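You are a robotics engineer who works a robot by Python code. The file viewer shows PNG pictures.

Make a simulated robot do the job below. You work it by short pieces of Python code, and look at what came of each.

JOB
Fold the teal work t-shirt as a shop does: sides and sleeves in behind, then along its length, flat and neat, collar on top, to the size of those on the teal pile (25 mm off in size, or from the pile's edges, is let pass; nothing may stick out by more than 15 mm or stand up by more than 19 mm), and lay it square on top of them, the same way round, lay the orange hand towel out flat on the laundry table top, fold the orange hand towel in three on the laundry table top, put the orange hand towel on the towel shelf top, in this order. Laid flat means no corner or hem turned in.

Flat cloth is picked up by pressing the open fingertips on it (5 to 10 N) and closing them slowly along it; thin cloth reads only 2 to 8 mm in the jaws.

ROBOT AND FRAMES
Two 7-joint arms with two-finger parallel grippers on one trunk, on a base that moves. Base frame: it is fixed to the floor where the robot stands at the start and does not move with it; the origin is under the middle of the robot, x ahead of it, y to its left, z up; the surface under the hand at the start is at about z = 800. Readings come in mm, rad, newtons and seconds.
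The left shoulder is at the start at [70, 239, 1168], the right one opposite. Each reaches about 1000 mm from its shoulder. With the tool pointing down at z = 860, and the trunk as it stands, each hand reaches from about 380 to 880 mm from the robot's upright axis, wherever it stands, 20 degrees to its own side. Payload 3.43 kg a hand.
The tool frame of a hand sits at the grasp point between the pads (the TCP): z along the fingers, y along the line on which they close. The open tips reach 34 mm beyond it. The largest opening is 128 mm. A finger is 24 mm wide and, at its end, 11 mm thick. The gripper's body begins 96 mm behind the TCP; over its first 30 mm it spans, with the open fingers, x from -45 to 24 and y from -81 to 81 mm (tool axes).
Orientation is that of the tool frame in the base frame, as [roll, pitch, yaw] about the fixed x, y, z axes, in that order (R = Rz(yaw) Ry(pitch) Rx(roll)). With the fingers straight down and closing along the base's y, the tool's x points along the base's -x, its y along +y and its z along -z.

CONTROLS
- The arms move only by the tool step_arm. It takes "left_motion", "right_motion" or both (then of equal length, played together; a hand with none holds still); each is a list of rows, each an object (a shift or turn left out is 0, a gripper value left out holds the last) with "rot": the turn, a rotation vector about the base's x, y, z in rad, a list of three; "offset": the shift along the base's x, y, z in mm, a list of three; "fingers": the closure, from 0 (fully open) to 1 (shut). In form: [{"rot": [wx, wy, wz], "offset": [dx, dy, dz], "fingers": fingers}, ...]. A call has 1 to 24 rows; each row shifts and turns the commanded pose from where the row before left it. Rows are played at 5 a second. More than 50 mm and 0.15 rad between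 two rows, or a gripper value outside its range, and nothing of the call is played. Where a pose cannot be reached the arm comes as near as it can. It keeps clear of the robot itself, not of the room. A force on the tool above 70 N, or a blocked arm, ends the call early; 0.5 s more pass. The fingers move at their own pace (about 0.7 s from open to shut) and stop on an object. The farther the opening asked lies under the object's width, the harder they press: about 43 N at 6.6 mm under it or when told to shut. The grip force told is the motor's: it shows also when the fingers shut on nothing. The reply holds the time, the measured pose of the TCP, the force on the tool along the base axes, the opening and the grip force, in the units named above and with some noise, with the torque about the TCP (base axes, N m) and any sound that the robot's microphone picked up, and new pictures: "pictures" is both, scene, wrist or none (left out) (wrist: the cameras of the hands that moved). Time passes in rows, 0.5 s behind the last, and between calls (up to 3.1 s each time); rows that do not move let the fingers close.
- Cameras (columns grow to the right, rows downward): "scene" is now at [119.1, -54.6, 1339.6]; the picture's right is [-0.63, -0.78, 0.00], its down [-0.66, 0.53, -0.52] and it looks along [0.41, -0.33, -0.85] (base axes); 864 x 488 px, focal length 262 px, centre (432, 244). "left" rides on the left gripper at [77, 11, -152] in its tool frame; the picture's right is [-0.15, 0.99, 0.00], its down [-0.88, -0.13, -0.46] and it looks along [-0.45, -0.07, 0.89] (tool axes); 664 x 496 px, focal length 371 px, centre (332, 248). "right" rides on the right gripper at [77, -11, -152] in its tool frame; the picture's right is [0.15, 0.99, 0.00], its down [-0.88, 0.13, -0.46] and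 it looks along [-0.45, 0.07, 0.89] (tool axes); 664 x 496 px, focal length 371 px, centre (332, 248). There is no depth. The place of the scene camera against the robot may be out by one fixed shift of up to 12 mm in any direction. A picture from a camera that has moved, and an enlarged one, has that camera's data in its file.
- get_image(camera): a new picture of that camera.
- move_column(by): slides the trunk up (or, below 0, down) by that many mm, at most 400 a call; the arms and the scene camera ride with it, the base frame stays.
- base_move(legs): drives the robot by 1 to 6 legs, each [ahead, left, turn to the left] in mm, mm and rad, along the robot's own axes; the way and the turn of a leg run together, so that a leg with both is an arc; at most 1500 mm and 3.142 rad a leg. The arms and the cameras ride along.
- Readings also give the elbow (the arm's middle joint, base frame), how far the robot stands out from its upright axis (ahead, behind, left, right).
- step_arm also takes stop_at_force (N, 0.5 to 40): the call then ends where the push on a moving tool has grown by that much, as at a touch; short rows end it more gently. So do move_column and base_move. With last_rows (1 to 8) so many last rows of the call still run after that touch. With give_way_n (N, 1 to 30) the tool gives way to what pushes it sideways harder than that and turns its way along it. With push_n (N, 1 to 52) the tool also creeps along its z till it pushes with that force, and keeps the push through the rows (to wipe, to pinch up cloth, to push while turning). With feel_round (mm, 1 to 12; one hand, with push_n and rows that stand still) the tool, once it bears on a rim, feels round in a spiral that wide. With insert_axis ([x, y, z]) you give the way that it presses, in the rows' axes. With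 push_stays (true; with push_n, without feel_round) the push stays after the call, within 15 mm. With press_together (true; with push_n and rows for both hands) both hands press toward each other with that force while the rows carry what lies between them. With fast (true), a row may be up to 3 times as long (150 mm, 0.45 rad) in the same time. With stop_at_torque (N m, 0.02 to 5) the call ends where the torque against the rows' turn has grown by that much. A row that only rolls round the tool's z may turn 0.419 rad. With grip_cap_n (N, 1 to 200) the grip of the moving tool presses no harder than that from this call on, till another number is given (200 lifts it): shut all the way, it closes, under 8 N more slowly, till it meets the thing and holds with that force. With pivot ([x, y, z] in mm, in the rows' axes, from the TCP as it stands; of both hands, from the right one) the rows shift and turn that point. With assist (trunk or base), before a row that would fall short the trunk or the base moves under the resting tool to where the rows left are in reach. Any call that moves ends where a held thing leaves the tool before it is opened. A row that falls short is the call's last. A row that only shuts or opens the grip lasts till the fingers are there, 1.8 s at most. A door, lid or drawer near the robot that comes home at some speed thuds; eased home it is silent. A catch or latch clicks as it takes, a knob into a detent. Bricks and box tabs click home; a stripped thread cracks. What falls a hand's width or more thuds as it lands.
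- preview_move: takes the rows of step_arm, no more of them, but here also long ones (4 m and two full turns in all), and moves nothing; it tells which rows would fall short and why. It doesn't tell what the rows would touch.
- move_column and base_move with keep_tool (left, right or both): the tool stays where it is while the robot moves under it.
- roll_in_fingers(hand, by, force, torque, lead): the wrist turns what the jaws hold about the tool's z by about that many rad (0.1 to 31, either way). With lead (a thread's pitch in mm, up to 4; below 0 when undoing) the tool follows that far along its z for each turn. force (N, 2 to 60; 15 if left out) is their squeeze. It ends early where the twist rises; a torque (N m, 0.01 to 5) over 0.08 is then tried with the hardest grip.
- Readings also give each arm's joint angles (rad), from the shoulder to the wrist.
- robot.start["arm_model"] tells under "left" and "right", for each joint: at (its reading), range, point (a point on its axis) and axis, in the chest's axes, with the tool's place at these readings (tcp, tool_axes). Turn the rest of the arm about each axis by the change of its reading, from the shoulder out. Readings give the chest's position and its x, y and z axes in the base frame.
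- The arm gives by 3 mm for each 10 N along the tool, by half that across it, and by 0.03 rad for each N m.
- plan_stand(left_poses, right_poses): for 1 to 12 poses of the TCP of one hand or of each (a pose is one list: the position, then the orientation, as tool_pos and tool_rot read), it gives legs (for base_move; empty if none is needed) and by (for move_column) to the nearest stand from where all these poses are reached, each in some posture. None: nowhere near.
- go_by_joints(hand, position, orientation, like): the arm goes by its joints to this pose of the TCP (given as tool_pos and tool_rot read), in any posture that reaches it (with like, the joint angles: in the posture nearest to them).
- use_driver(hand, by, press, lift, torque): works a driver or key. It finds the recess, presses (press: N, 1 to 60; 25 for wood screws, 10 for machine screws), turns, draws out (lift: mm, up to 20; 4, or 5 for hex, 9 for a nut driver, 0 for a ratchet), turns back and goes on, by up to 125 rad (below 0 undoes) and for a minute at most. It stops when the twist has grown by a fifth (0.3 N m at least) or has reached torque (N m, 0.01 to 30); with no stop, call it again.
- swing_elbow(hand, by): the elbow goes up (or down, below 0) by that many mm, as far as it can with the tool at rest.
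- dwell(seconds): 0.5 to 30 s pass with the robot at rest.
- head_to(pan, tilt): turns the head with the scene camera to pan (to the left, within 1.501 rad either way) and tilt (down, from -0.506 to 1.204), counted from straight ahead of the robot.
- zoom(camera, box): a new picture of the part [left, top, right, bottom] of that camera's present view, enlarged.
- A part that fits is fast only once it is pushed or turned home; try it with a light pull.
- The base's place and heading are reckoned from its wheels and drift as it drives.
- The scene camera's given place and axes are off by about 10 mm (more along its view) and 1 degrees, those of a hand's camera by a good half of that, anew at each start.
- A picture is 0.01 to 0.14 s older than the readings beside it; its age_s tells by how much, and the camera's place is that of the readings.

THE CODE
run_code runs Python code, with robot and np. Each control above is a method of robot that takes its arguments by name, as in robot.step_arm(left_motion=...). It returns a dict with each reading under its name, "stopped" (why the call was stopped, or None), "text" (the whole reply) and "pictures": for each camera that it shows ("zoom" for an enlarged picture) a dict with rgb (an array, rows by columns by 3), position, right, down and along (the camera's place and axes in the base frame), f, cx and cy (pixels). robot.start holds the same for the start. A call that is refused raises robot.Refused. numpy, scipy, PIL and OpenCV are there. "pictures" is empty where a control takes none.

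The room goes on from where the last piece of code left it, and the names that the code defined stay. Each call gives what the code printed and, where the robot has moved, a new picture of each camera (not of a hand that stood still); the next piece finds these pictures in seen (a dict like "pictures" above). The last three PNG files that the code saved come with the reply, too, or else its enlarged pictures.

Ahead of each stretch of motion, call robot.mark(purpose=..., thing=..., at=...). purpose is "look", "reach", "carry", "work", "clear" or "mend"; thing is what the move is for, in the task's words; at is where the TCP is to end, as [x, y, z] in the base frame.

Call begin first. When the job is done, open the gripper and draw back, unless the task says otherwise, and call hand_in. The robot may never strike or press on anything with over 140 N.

Request:
begin()

```text
The code runs in /workdir/runs/start0.
time: 0.0
left_tool_pos: [650.0, -40.5, 1185.3]
left_tool_rot: [3.142, 0.0, -3.14]
left_contact_force: [0.0, 0.0, 0.0]
left_ft_torque: [0.0, 0.0, 0.0]
left_gripper_width: 128.0
left_grip_force: 0.1
left_joint angles: [2.065, 0.059, -1.721, 1.1, 2.061, -1.691, 1.035]
left_elbow: [450.0, 233.0, 1367.0]
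right_tool_pos: [353.1, -446.0, 1215.5]
right_tool_rot: [3.14, -0.002, 3.142]
right_contact_force: [0.0, 0.0, 0.0]
right_ft_torque: [0.0, 0.0, 0.0]
right_gripper_width: 128.0
right_grip_force: 0.2
right_joint angles: [2.805, 1.309, -2.086, 2.087, -0.955, 2.012, -2.304]
right_elbow: [131.0, -646.1, 1293.0]
trunk travel left (down, up): [-648.0, 292.0]
robot x, y, heading: [-0.1, 0.8, -0.002]
stands out: [700.0, 300.0, 310.0, 730.0]
chest position: [4.0, -2.4, 1167.3]
chest axes: [[1.0, 0.0001, -0.0034], [0.0, 1.0, 0.002], [0.0034, -0.002, 1.0]]
head pan, tilt: [-0.677, 1.018]
at 0 s; pictures: scene, right, left
```

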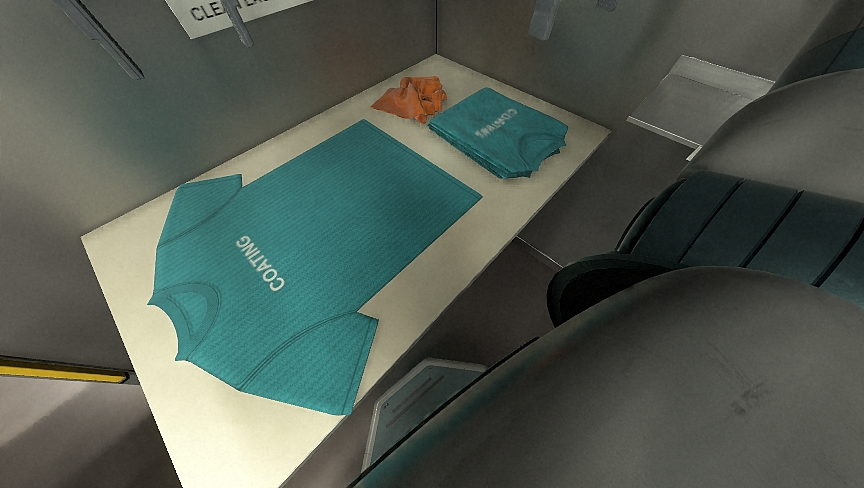

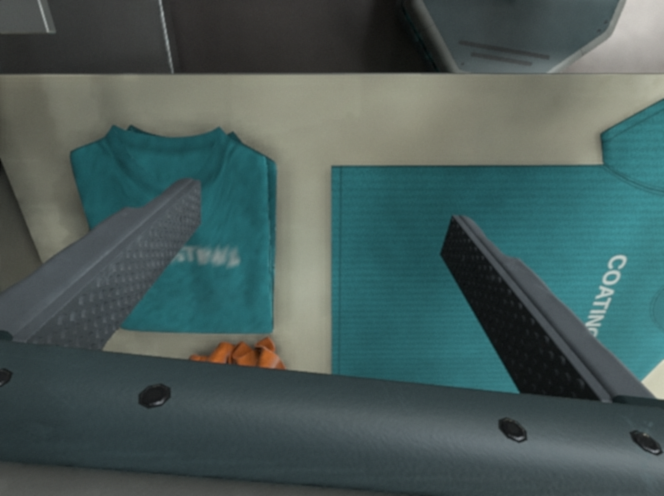

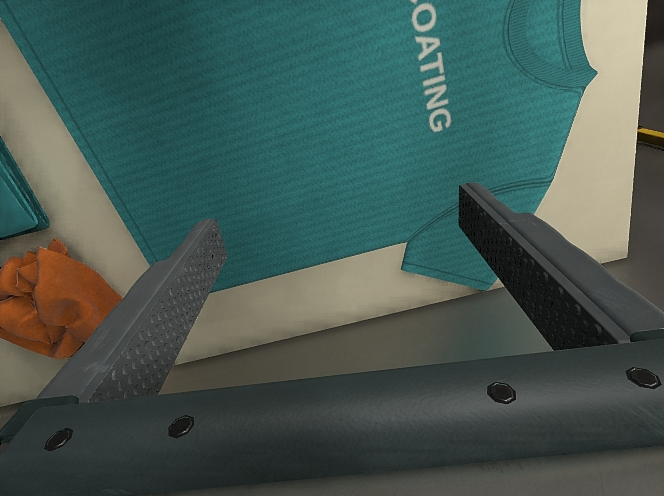

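```python
import numpy as np, cv2, json
from PIL import Image
S=robot.start
print(S.keys())
for k,v in S['pictures'].items():
    print(k,{a:(np.round(b,3).tolist() if a!='rgb' else b.shape) for a,b in v.items() if a!='file' and not isinstance(b,str)})
print(json.dumps(S['arm_model'],default=lambda o:np.round(o,3).tolist())[:3000])
def ray(p,u,v):
    d=np.array(p['along'])+np.array(p['right'])*(u-p['cx'])/p['f']+np.array(p['down'])*(v-p['cy'])/p['f']
    return np.array(p['position'],float),d/np.linalg.norm(d)
def hit(p,u,v,z=800):
    o,d=ray(p,u,v); return o+d*(z-o[2])/d[2]
def proj(p,X):
    X=np.array(X,float)-np.array(p['position'])
    a=X@np.array(p['along'])
    return np.stack([p['cx']+p['f']*(X@np.array(p['right']))/a,p['cy']+p['f']*(X@np.array(p['down']))/a],-1)
def ortho(p,x0,x1,y0,y1,z=800,s=1.0,grid=50,name=None):
    # top view: up = +x, left = +y
    xs=np.arange(x1,x0,-1/s); ys=np.arange(y1,y0,-1/s)
    Y,X=np.meshgrid(ys,xs)
    P=np.stack([X,Y,np.full_like(X,z)],-1)
    uv=proj(p,P).astype(np.float32)
    im=cv2.remap(np.ascontiguousarray(p['rgb']),uv[...,0],uv[...,1],cv2.INTER_CUBIC)
    a=(P-np.array(p['position']))@np.array(p['along'])
    im[a<=0]=0
    if grid:
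        ov=im.copy()
        for x in range(int(np.ceil(x0/grid))*grid,int(x1)+1,grid):
            r=int(round((x1-x)*s)); cv2.line(ov,(0,r),(im.shape[1],r),(255,255,0),1)
        for y in range(int(np.ceil(y0/grid))*grid,int(y1)+1,grid):
            c=int(round((y1-y)*s)); cv2.line(ov,(c,0),(c,im.shape[0]),(255,255,0),1)
        im=cv2.addWeighted(im,0.75,ov,0.25,0)
        for x in range(int(np.ceil(x0/grid))*grid,int(x1)+1,grid):
            r=int(round((x1-x)*s)); cv2.putText(im,str(x),(2,r-2),cv2.FONT_HERSHEY_SIMPLEX,0.38,(255,255,255),1)
        for y in range(int(np.ceil(y0/grid))*grid,int(y1)+1,grid):
            c=int(round((y1-y)*s)); cv2.putText(im,str(y),(c+2,12),cv2.FONT_HERSHEY_SIMPLEX,0.38,(255,255,255),1)
    if name: Image.fromarray(im).save(name)
    return im
P=S['pictures']
ortho(P['scene'],150,1100,-1100,450,s=0.9,name='o_scene.png')
ortho(P['right'],150,1100,-1100,450,s=0.9,name='o_right.png')
ortho(P['left'],150,1100,-1100,450,s=0.9,name='o_left.png')
```

```text
dict_keys(['stopped', 'text', 'time', 'left_tool_pos', 'left_tool_rot', 'left_contact_force', 'left_ft_torque', 'left_gripper_width', 'left_grip_force', 'left_joint angles', 'left_elbow', 'right_tool_pos', 'right_tool_rot', 'right_contact_force', 'right_ft_torque', 'right_gripper_width', 'right_grip_force', 'right_joint angles', 'right_elbow', 'trunk travel left (down, up)', 'robot x, y, heading', 'stands out', 'chest position', 'chest axes', 'head pan, tilt', 'pictures', 'arm_model'])
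scene {'position': [119.1, -54.6, 1339.6], 'right': [-0.627, -0.779, 0.001], 'down': [-0.665, 0.534, -0.522], 'along': [0.406, -0.328, -0.853], 'f': 261.7, 'cx': 432.0, 'cy': 244.0, 'age_s': 0.111, 'rgb': (488, 864, 3)}
right {'position': [276.0, -457.1, 1366.5], 'right': [-0.146, 0.989, 0.0], 'down': [0.881, 0.129, 0.456], 'along': [0.451, 0.067, -0.89], 'f': 371.1, 'cx': 332.0, 'cy': 248.0, 'age_s': 0.114, 'rgb': (496, 664, 3)}
left {'position': [572.8, -29.8, 1338.9], 'right': [0.145, 0.989, 0.0], 'down': [0.88, -0.129, 0.457], 'along': [0.452, -0.066, -0.89], 'f': 371.1, 'cx': 332.0, 'cy': 248.0, 'age_s': 0.118, 'rgb': (496, 664, 3)}
{"left": {"at": [2.06525, 0.05952, -1.72037, 1.09938, 2.06088, -1.69157, 1.03498], "range": [[-1.15192, 2.96706], [-0.40143, 2.56563], [-2.56563, 2.56563], [0.03491, 2.51327], [-2.86234, 2.86234], [-2.00713, 2.00713], [-3.00197, 3.00197]], "point": [[66.0, 165.7, 0.2], [66.0, 241.8, 0.1], [178.7, 249.6, 61.3], [445.7, 235.5, 201.0], [524.1, 160.1, 230.0], [640.3, -34.9, 259.0], [640.7, -35.1, 204.0]], "axis": [[0.0, -1.0, 0.002], [-0.4776, 0.0018, 0.8786], [-0.877, -0.0605, -0.4766], [0.4645, 0.147, -0.8733], [-0.5078, 0.8521, -0.1266], [-0.8588, -0.5123, -0.004], [-0.0067, 0.0033, 1.0]], "slides": [false, false, false, false, false, false, false], "tcp": [641.9, -35.7, 23.0], "tool_axes": [[-1.0, -0.0021, -0.0067], [-0.0021, 1.0, -0.0033], [0.0067, -0.0033, -1.0]]}, "right": {"at": [2.80474, 1.309, -2.08584, 2.08706, -0.95522, 2.01236, -2.30331], "range": [[-1.15192, 2.96706], [-0.40143, 2.56563], [-2.56563, 2.56563], [0.03491, 2.51327], [-2.86234, 2.86234], [-2.00713, 2.00713], [-3.00197, 3.00197]], "point": [[66.0, -160.9, 0.9], [66.0, -237.1, 1.1], [76.9, -361.1, 32.8], [126.5, -643.2, 127.4], [205.7, -594.4, 190.7], [343.5, -440.3,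 288.8], [343.8, -440.4, 233.8]], "axis": [[0.0, -1.0, 0.002], [0.9449, -0.0007, -0.3273], [0.0847, -0.9654, 0.2466], [-0.6667, 0.129, 0.7341], [0.6022, 0.6736, 0.4285], [-0.7435, 0.6687, -0.0062], [0.0054, -0.0032, -1.0]], "slides": [false, false, false, false, false, false, false], "tcp": [344.8, -441.0, 52.8], "tool_axes": [[-1.0, 0.0, -0.0054], [0.0, 1.0, -0.0032], [0.0054, -0.0032, -1.0]]}}
at 0 s; pictures: o_scene.png, o_right.png, o_left.png
```

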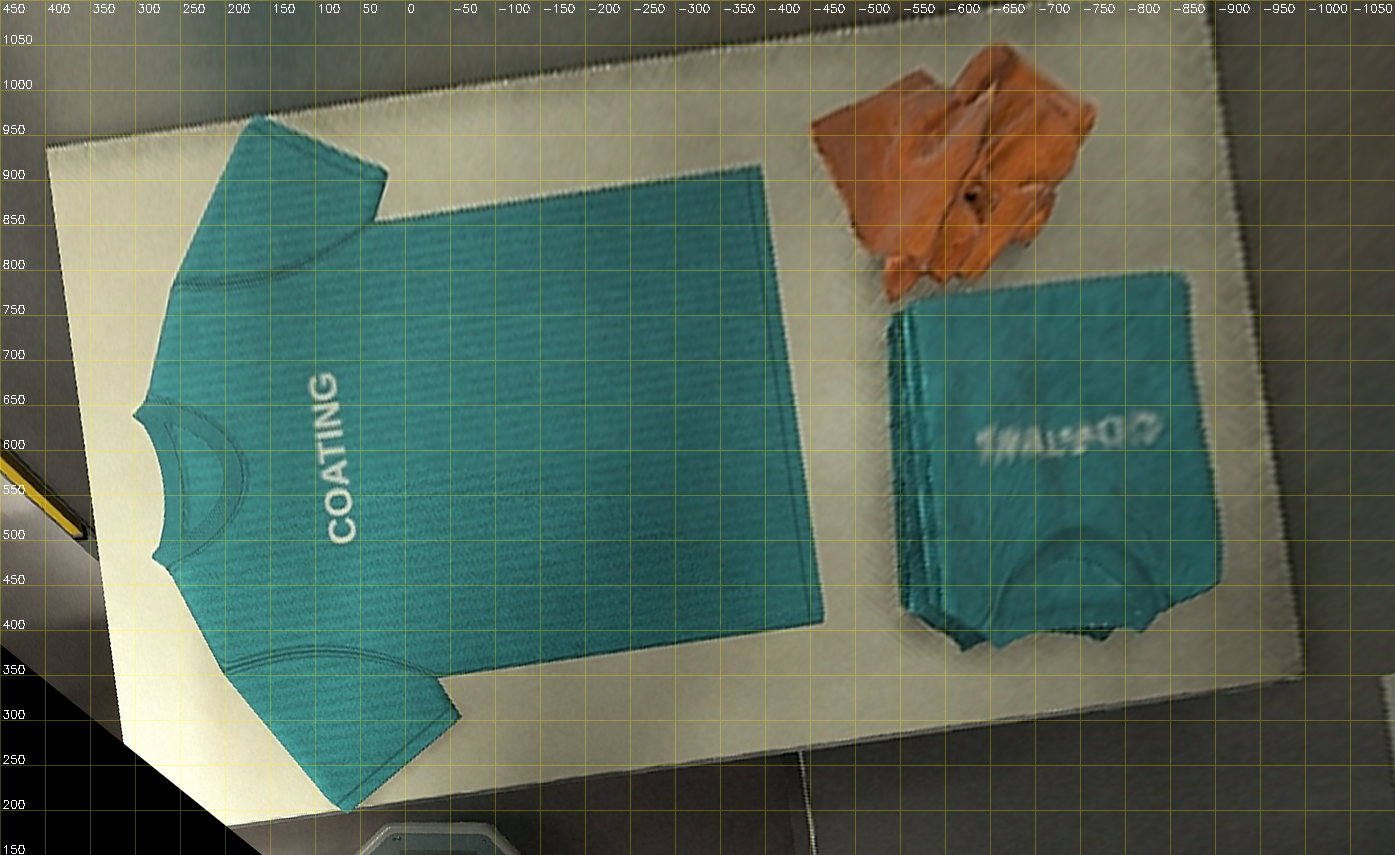

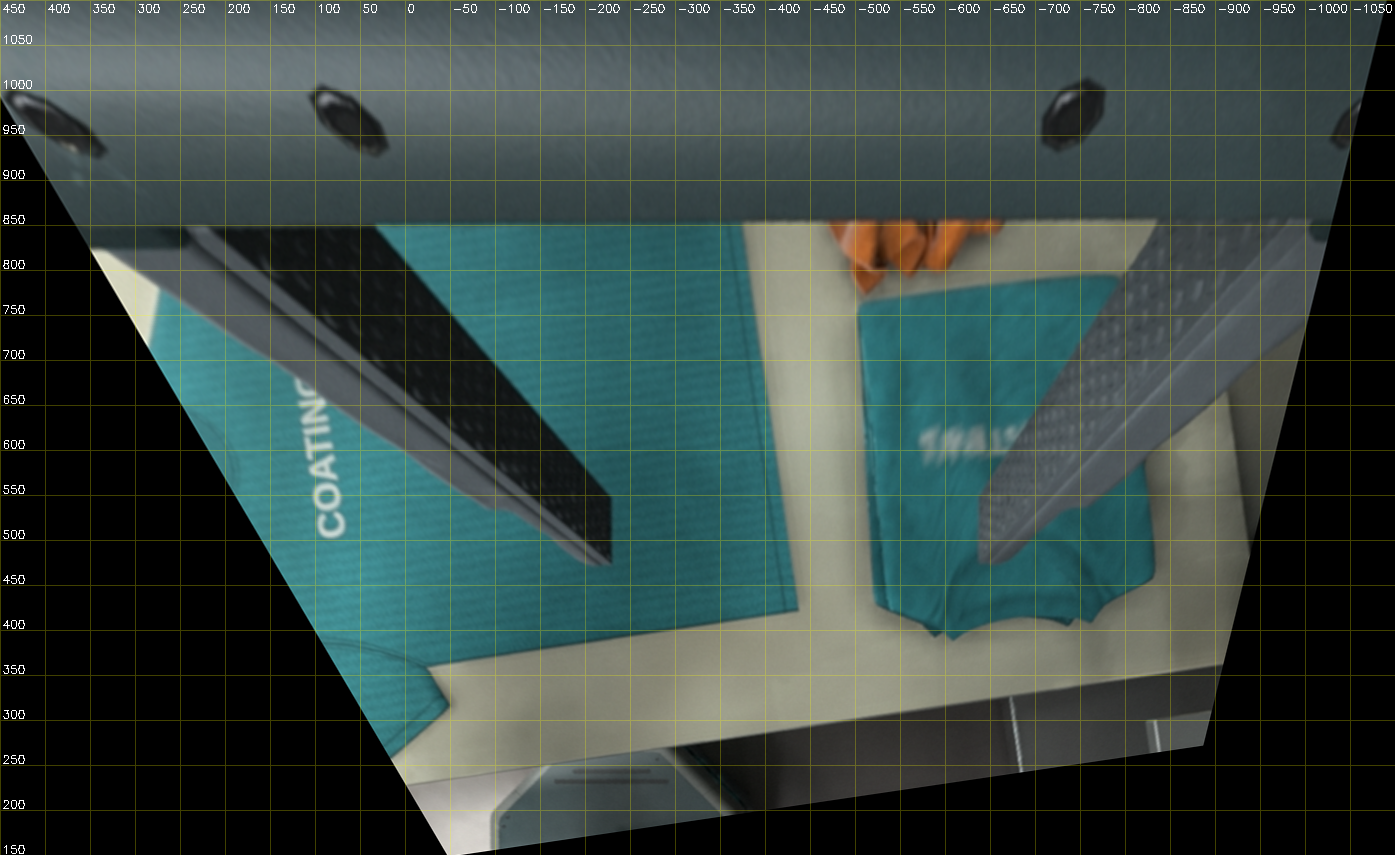

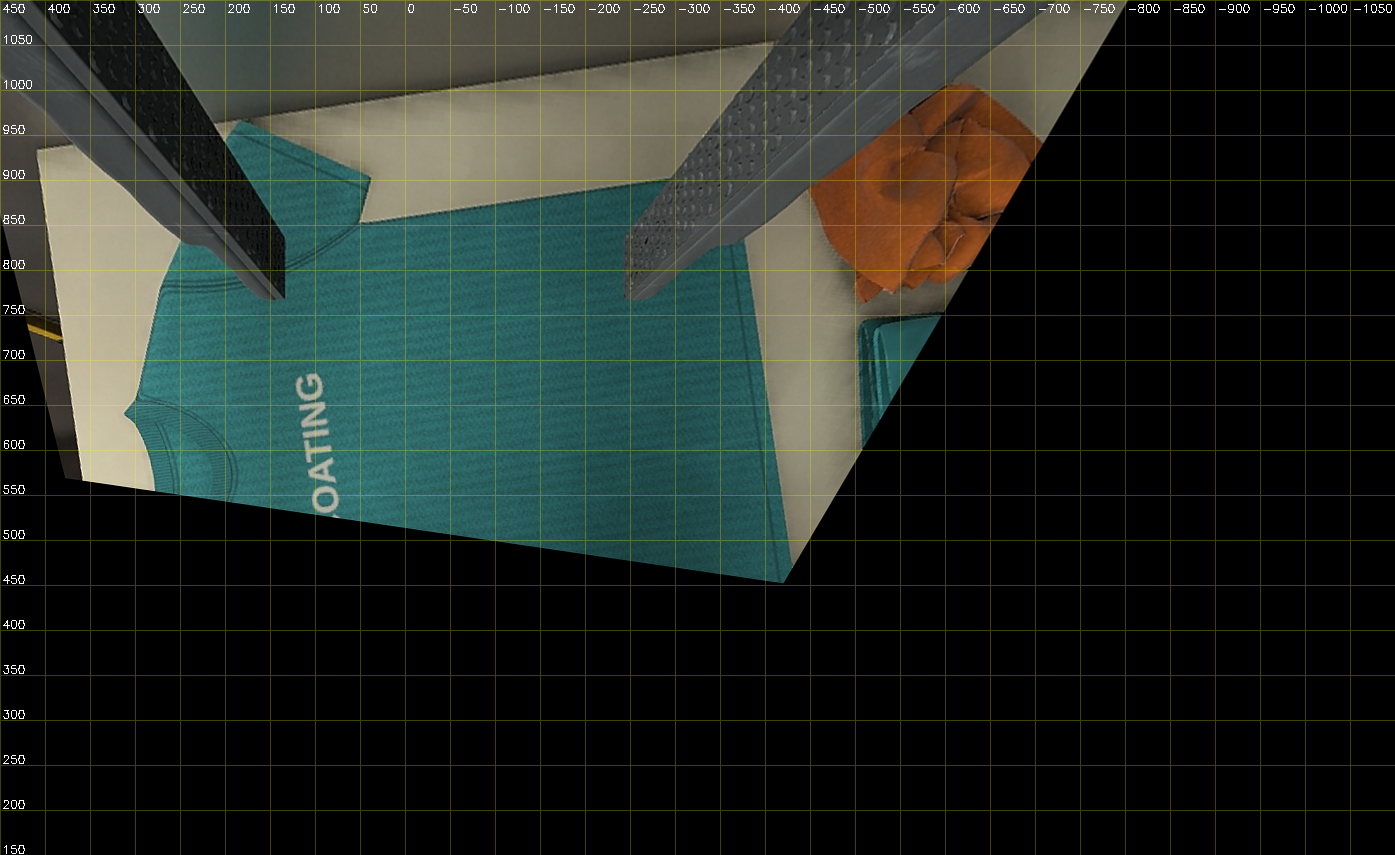

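```python
z1=robot.zoom(camera='scene',box=[400,60,600,200])
z2=robot.zoom(camera='right',box=[40,100,320,380])
z3=robot.zoom(camera='scene',box=[120,220,320,400])
for i,z in enumerate([z1,z2,z3]):
    p=z['pictures']['zoom']; print(p['rgb'].shape,p['f'],p['cx'],p['cy'])
    Image.fromarray(p['rgb']).save(f'z{i}.png')
print(z1['text'])
```

```text
(488, 864, 3) 912.1 195.0 641.4
(496, 664, 3) 657.4 588.1 262.2
(488, 864, 3) 709.4 1006.8 65.1
3.49 times; it has an f, cx and cy of its own
at 0 s; pictures: z0.png, z1.png, z2.png
```

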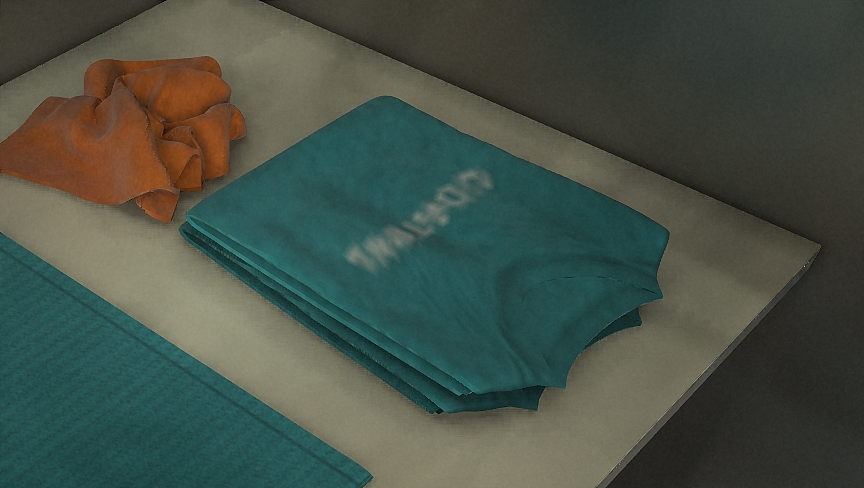

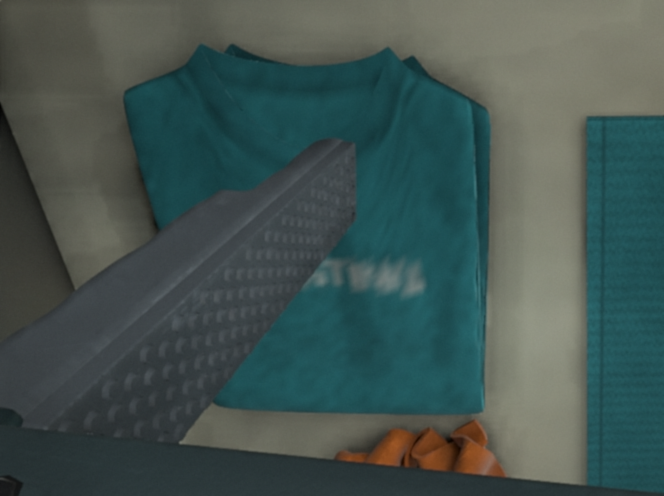

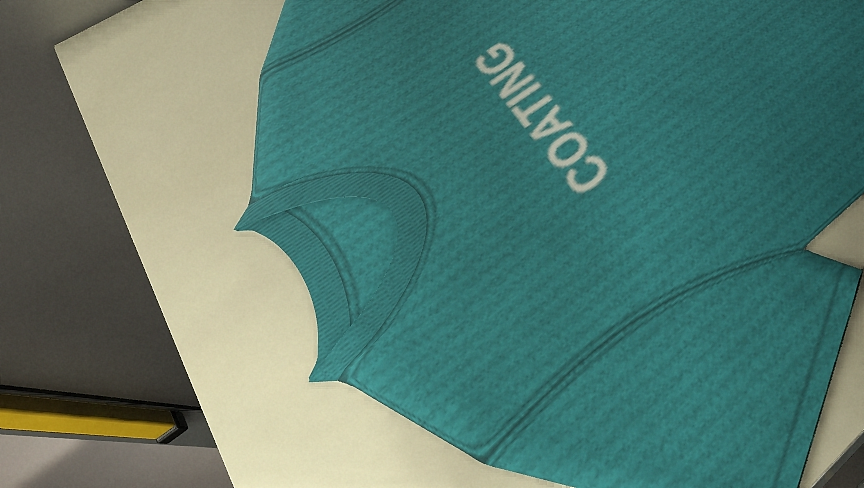

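```python
import time
def hires(cam,n=2):
    W,H=(864,488) if cam=='scene' else (664,496)
    big=np.zeros((H*n,W*n,3),np.uint8); out=None
    F=None
    for i in range(n):
        for j in range(n):
            box=[int(round(W*j/n)),int(round(H*i/n)),int(round(W*(j+1)/n)),int(round(H*(i+1)/n))]
            p=robot.zoom(camera=cam,box=box)['pictures']['zoom']
            if out is None:
                out={k:p[k] for k in ('position','right','down','along')}
                F=(261.7 if cam=='scene' else 371.1)*n
                out.update(f=F,cx=W*n/2,cy=H*n/2)
            k=F/p['f']
            M=np.array([[k,0,out['cx']-k*p['cx']+0.5*k-0.5],[0,k,out['cy']-k*p['cy']+0.5*k-0.5]])
            w=cv2.warpAffine(p['rgb'],M,(W*n,H*n),flags=cv2.INTER_LINEAR,borderMode=cv2.BORDER_REPLICATE)
            big[box[1]*n:box[3]*n,box[0]*n:box[2]*n]=w[box[1]*n:box[3]*n,box[0]*n:box[2]*n]
    out['rgb']=big; out['cam']=cam
    return out
t=time.time()
H0={c:hires(c,2) for c in ('scene','left','right')}
print(time.time()-t)
for c in H0: Image.fromarray(H0[c]['rgb']).save(f'h_{c}.png')
```

```text
5.9385411739349365
at 0 s; pictures: h_scene.png, h_left.png, h_right.png
```

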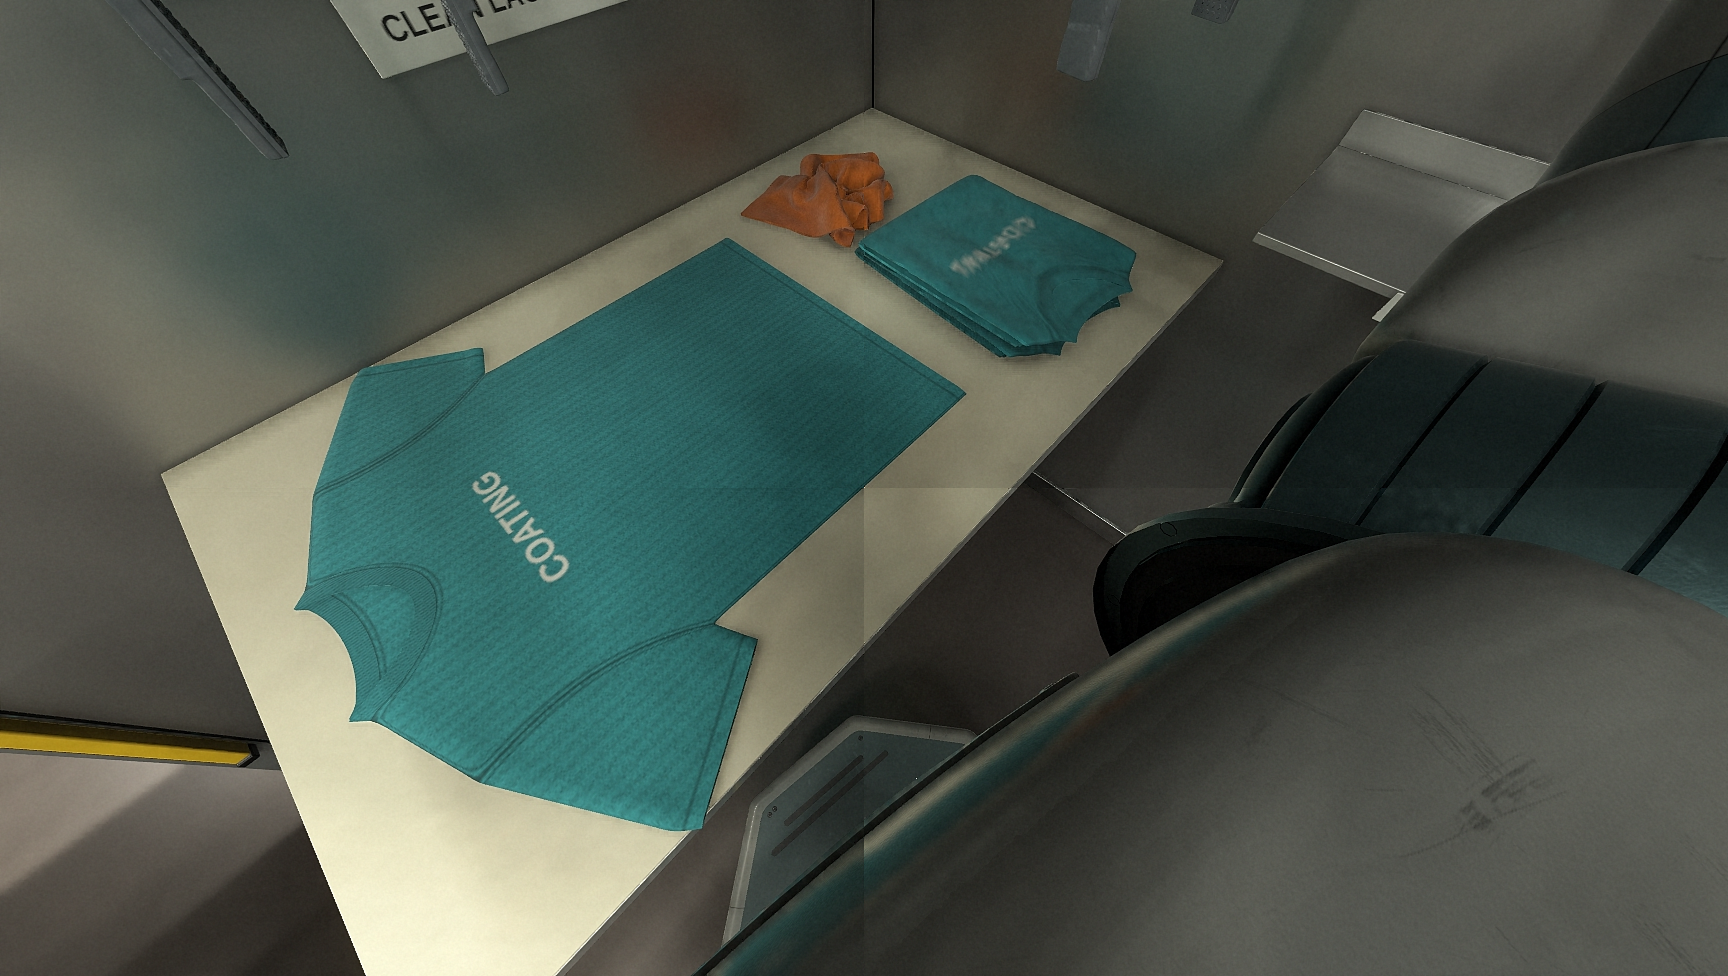

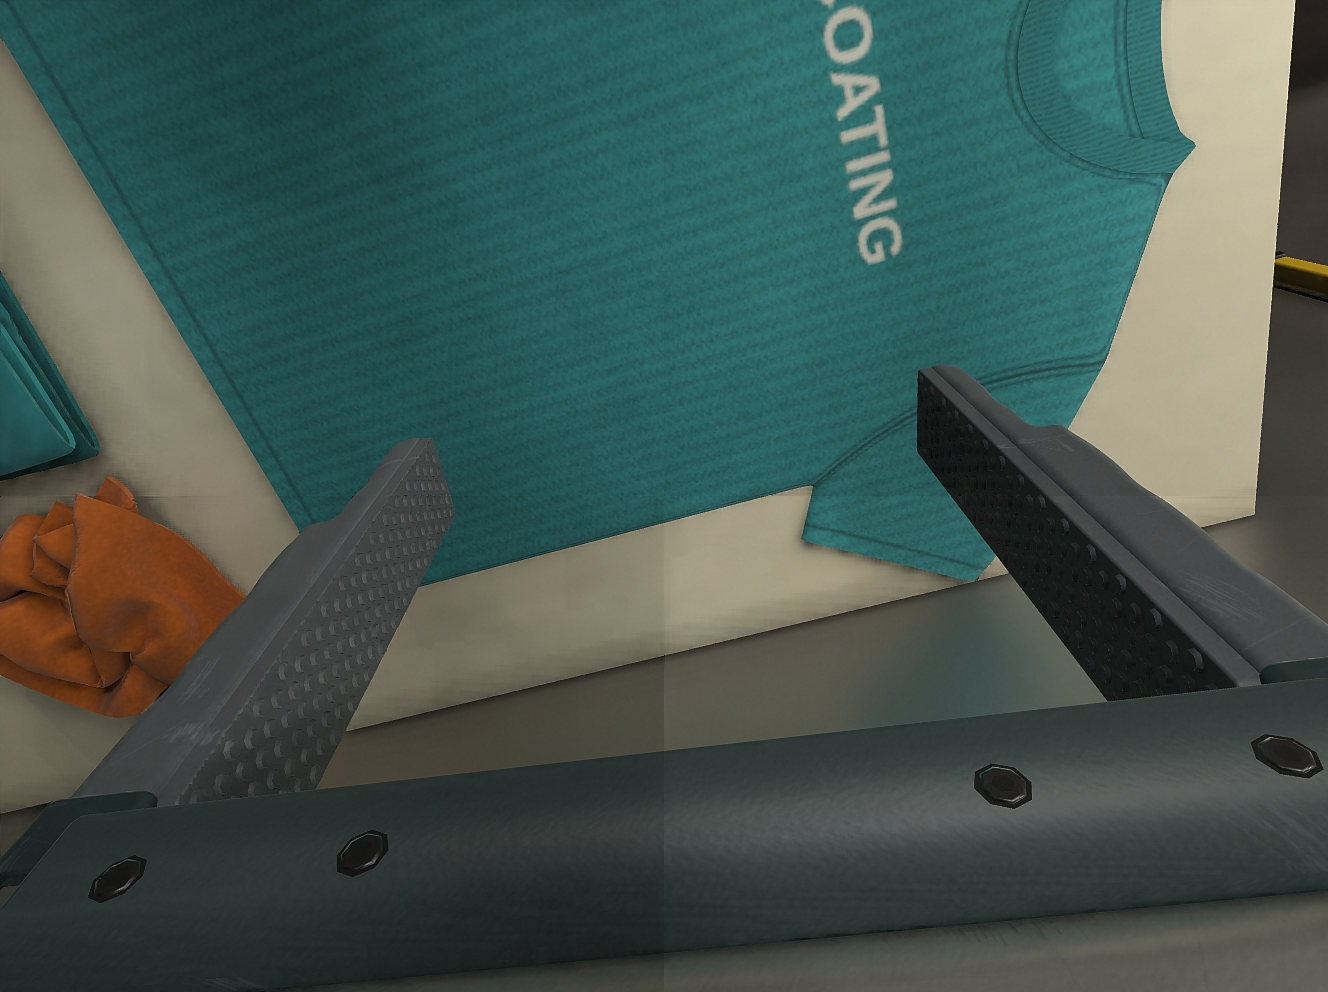

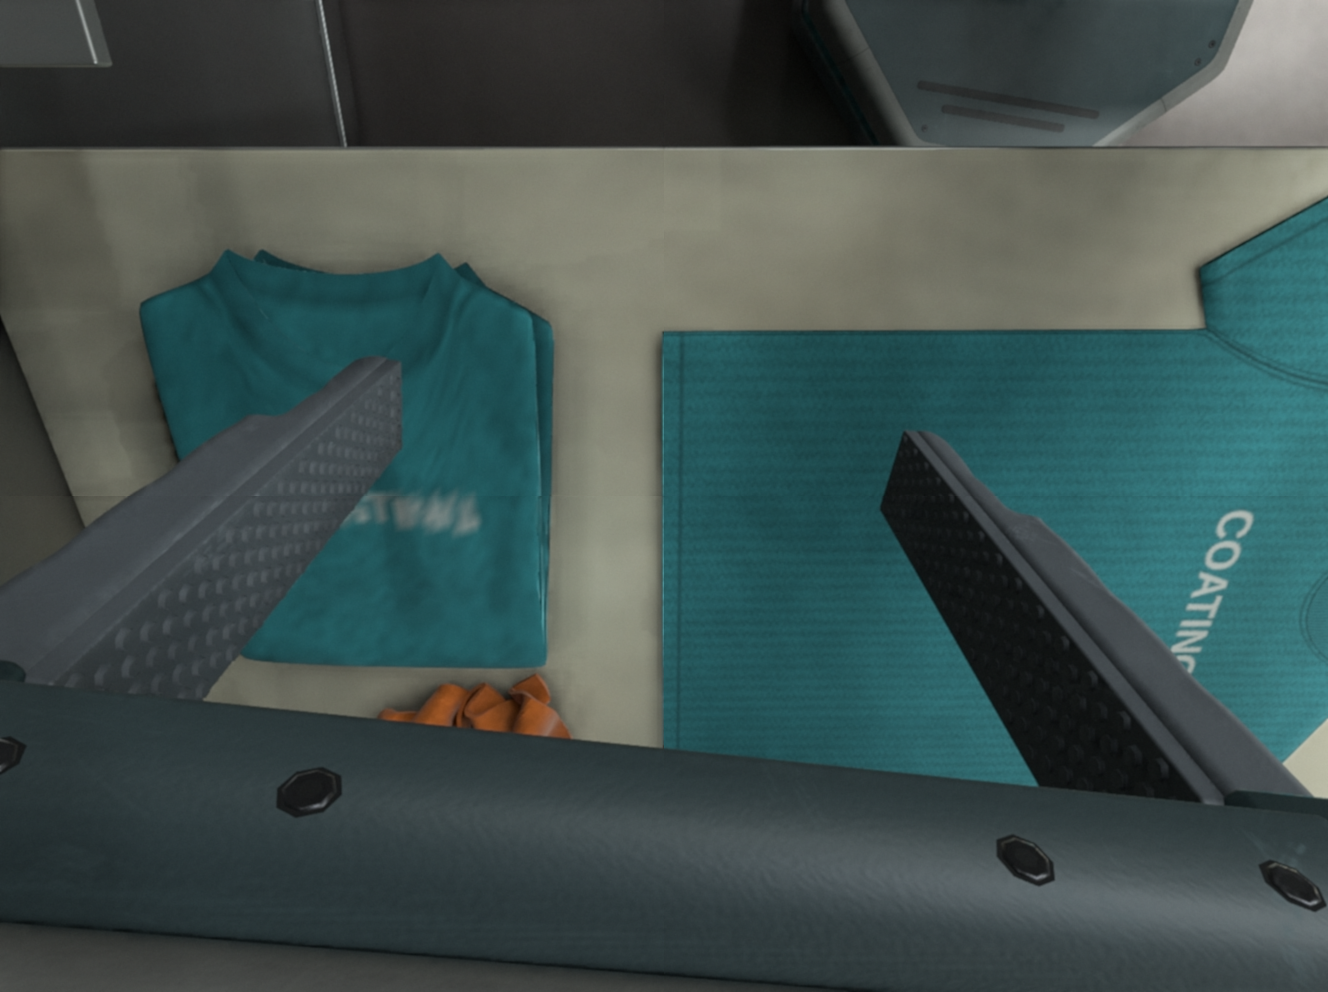

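```python
from scipy.optimize import least_squares
from scipy.spatial.transform import Rotation as Rot
def camR(p):
    R=np.array([p['right'],p['down'],p['along']],float).T
    U,_,Vt=np.linalg.svd(R); return U@Vt
def corr(p,c):
    R=camR(p); q=dict(p)
    q['position']=np.array(p['position'])+R@np.array(c[:3])
    R2=R@Rot.from_rotvec(c[3:6]).as_matrix()
    q['right'],q['down'],q['along']=R2.T
    return q
def toolR(r,h): return Rot.from_euler('xyz',r[h+'_tool_rot']).as_matrix()
def T2B(tf,a,b,z=0):
    th,a0,b0=tf
    return np.array([np.cos(th)*(a+a0)-np.sin(th)*(b+b0),np.sin(th)*(a+a0)+np.cos(th)*(b+b0),z])
pts={'scene':dict(hemN=(966,394),hemF=(727,238),armN=(715,623),cuffN=(757,639),armF=(485,373),cuffF=(483,348),colF=(294,609),colN=(349,721),shF=(314,497),shN=(478,782)),
'left':dict(colF=(1196,145),shF=(1106,361),armF=(813,485),cuffF=(802,540)),
'right':dict(hemN=(663,332),armN=(1205,328),cuffN=(1199,269))}
lines={'scene':[('back',161,474),('left',161,474),('back',873,108),('right',873,108),('right',1223,261),('front',1223,261),('front',556,975),('left',366,975)],
'left':[('back',1255,514),('left',1255,514),('left',1295,0),('back',350,731),('back',0,812)],
'right':[('front',0,149),('front',1328,147),('right',0,318),('right',85,527)]}
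tips={'left':[((12,64,34),(918,371)),((-12,64,34),(918,452)),((12,-64,34),(432,438)),((-12,-64,34),(454,515))],
'right':[((12,-64,34),(401,364)),((-12,-64,34),(402,447)),((12,64,34),(905,432)),((-12,64,34),(881,510))]}
for h in tips:
    for X,uv in tips[h]:
        print(h,X,uv,proj(H0[h],np.array(S[h+'_tool_pos'])+toolR(S,h)@X).round(1))
for h in tips:
    for X,_ in tips[h]: print('scene',h,X,proj(H0['scene'],np.array(S[h+'_tool_pos'])+toolR(S,h)@X).round(1))
names=['hem','arm','cuff','col','sh']
def unpack(x):
    C={c:x[6*i:6*i+6] for i,c in enumerate(['scene','left','right'])}
    th,fr,bk,lf,rt,zt,sth,sa=x[18:26]
    sh={n:x[26+2*i:28+2*i] for i,n in enumerate(names)}
    return C,th,dict(front=fr,back=bk,left=lf,right=rt),zt,sth,sa,sh
def res(x):
    C,th,E,zt,sth,sa,sh=unpack(x); r=[]
    for c in C:
        q=corr(H0[c],C[c]); k=1 if c=='scene' else 0.6
        r+=list(C[c][:3]/(7*k))+list(C[c][3:]/(0.011*k))
        for n,uv in pts[c].items():
            s,b=sh[n[:-1]]; s=s if n[-1]=='F' else -s
            X=T2B((sth,0,0),sa+s,b,zt+3)
            r+=list((proj(q,X)-uv)/(2 if n[:4]!='cuff' else 5))
        for e,u,v in lines[c]:
            X=hit(q,u,v,zt); a=X[0]*np.cos(th)+X[1]*np.sin(th); b=-X[0]*np.sin(th)+X[1]*np.cos(th)
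            r.append(((a if e in('front','back') else b)-E[e])/2.5)
        if c in tips:
            for X,uv in tips[c]: r+=list((proj(q,np.array(S[c+'_tool_pos'])+toolR(S,c)@X)-uv)/8)
    r.append((zt-800)/3)
    return np.array(r)
x0=np.r_[np.zeros(18),0.147,225,985,266,-1000,800,0.147,600,250,-495,250,-75,300,-96,80,215,210,155]
sol=least_squares(res,x0,x_scale=np.r_[[1,1,1,.002,.002,.002]*3,.002,1,1,1,1,1,.002,np.ones(11)])
C,th,E,zt,sth,sa,sh=unpack(sol.x)
np.set_printoptions(suppress=True,precision=3,linewidth=150)
print(C,th,E,zt,sth,sa,sh,sep='\n'); print(sol.fun.round(1))
```

```text
left (12, 64, 34) (918, 371) [902.8 360.1]
left (-12, 64, 34) (918, 452) [903.  444.3]
left (12, -64, 34) (432, 438) [426.  427.7]
left (-12, -64, 34) (454, 515) [450.5 505. ]
right (12, -64, 34) (401, 364) [423.  363.9]
right (-12, -64, 34) (402, 447) [423.2 448.9]
right (12, 64, 34) (905, 432) [905.7 431.5]
right (-12, 64, 34) (881, 510) [880.9 509.5]
scene left (12, 64, 34) [279.8 178. ]
scene left (-12, 64, 34) [273.7 163. ]
scene left (12, -64, 34) [477.4 119. ]
scene left (-12, -64, 34) [467.1 107.1]
scene right (12, -64, 34) [1165.5   56.8]
scene right (-12, -64, 34) [1137.3   46.1]
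scene right (12, 64, 34) [1046.7  109.8]
scene right (-12, 64, 34) [1018.4   96.2]
{'scene': array([-15.163,   0.702,  18.501,  -0.001,  -0.013,  -0.006]), 'left': array([-2.896, -2.593,  1.036, -0.001,  0.002, -0.001]), 'right': array([2.152, 0.371, 3.756, 0.005, 0.002, 0.001])}
0.14705258488773004
{'front': np.float64(224.88471318257976), 'back': np.float64(981.2763297621599), 'left': np.float64(268.97940046429096), 'right': np.float64(-990.8449480348488)}
800.0601006393139
0.1468767307424726
598.6972682342637
{'hem': array([ 247.178, -490.139]), 'arm': array([249.534, -76.695]), 'cuff': array([294.304, -95.782]), 'col': array([ 77.47 , 212.014]), 'sh': array([210.642, 152.155])}
[-2.2  0.1  2.6 -0.1 -1.2 -0.5 -0.6  0.1 -0.3  0.3 -0.3 -0.1  0.1  0.1  0.2  0.2  0.1  0.4  0.   0.   0.2  0.2 -0.7 -0.4  0.1 -0.5  0.3 -0.  -0.
  0.  -0.   0.2 -0.3  0.5 -0.7 -0.6  0.2 -0.1  0.3 -0.2  0.1 -0.1  0.  -0.  -0.4  0.3 -0.3 -0.5 -0.3 -0.4 -0.   0.6 -0.5 -0.5 -0.2 -0.6  0.2  0.3
 -0.3  0.5 -0.2  0.5  0.1  0.9  0.7  0.4  0.1 -0.4 -0.2  0.3 -0.   0.1 -0.3  0.2 -0.1 -0.1  0.1  0.8 -0.1  0.8  0.4 -0.6  0.  -0.7  0.2  0. ]
at 0 s; pictures: none, as the robot has not moved
```

```python
CAL={c:C[c].copy() for c in C}
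TF=[th,0.,0.]
def B2T(X,tf=None):
    t,a0,b0=tf or TF; X=np.array(X,float)
    return np.array([X[0]*np.cos(t)+X[1]*np.sin(t)-a0,-X[0]*np.sin(t)+X[1]*np.cos(t)-b0,X[2]])
def tri(obs):
    A=np.zeros((3,3));b=np.zeros(3)
    for p,u,v in obs:
        o,d=ray(p,u,v); M=np.eye(3)-np.outer(d,d); A+=M;b+=M@o
    X=np.linalg.solve(A,b)
    return X,[round(float(np.linalg.norm(proj(p,X)-(u,v))),1) for p,u,v in obs]
Q={c:corr(H0[c],CAL[c]) for c in H0}
for n,s_,r_ in [('shR',(1135,251),(140,303)),('shL',(1022,346),(533,314)),('colR',(1133,292),(228,250)),('colL',(1077,342),(439,253)),('farL',(860,244),(543,663)),('colR2',(1121,305),(262,250)),('colL2',(1060,355),(467,263)),('shL2',(1004,357),(552,326))]:
    X,e=tri([(Q['scene'],*s_),(Q['right'],*r_)]); print(n,B2T(X).round(1),e)
def orthoT(q,a0,a1,b0,b1,z=800,s=1.0,grid=50,name=None,tf=None):
    t,oa,ob=tf or TF
    R=Rot.from_euler('z',-t).as_matrix(); p=dict(q)
    p['position']=R@np.array(q['position'])-np.array([oa,ob,0])
    for k in('right','down','along'): p[k]=R@np.array(q[k])
    return ortho(p,a0,a1,b0,b1,z,s,grid,name)
a=orthoT(Q['scene'],250,750,-950,-520,z=835,s=1.6); b=orthoT(Q['right'],250,750,-950,-520,z=835,s=1.6)
Image.fromarray(np.hstack([a,b])).save('pile.png')
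orthoT(Q['scene'],180,1020,-1030,300,z=803,s=1.1,name='o_scene.png');
```

```text
shR [ 321.9 -852.9  841.4] [0.5, 1.2]
shL [ 332.5 -581.6  834.5] [1.4, 2.6]
colR [ 286.8 -793.   823.4] [1.3, 2.8]
colL [ 289.2 -645.1  827.3] [0.7, 1.4]
farL [ 644.7 -598.5  832.2] [0.7, 1.1]
colR2 [ 289.6 -777.1  808.3] [0.9, 1.9]
colL2 [ 299.4 -631.7  806.5] [0.6, 1.3]
shL2 [ 347.4 -572.   811.4] [1.8, 3.3]
at 0 s; pictures: pile.png, o_scene.png
```

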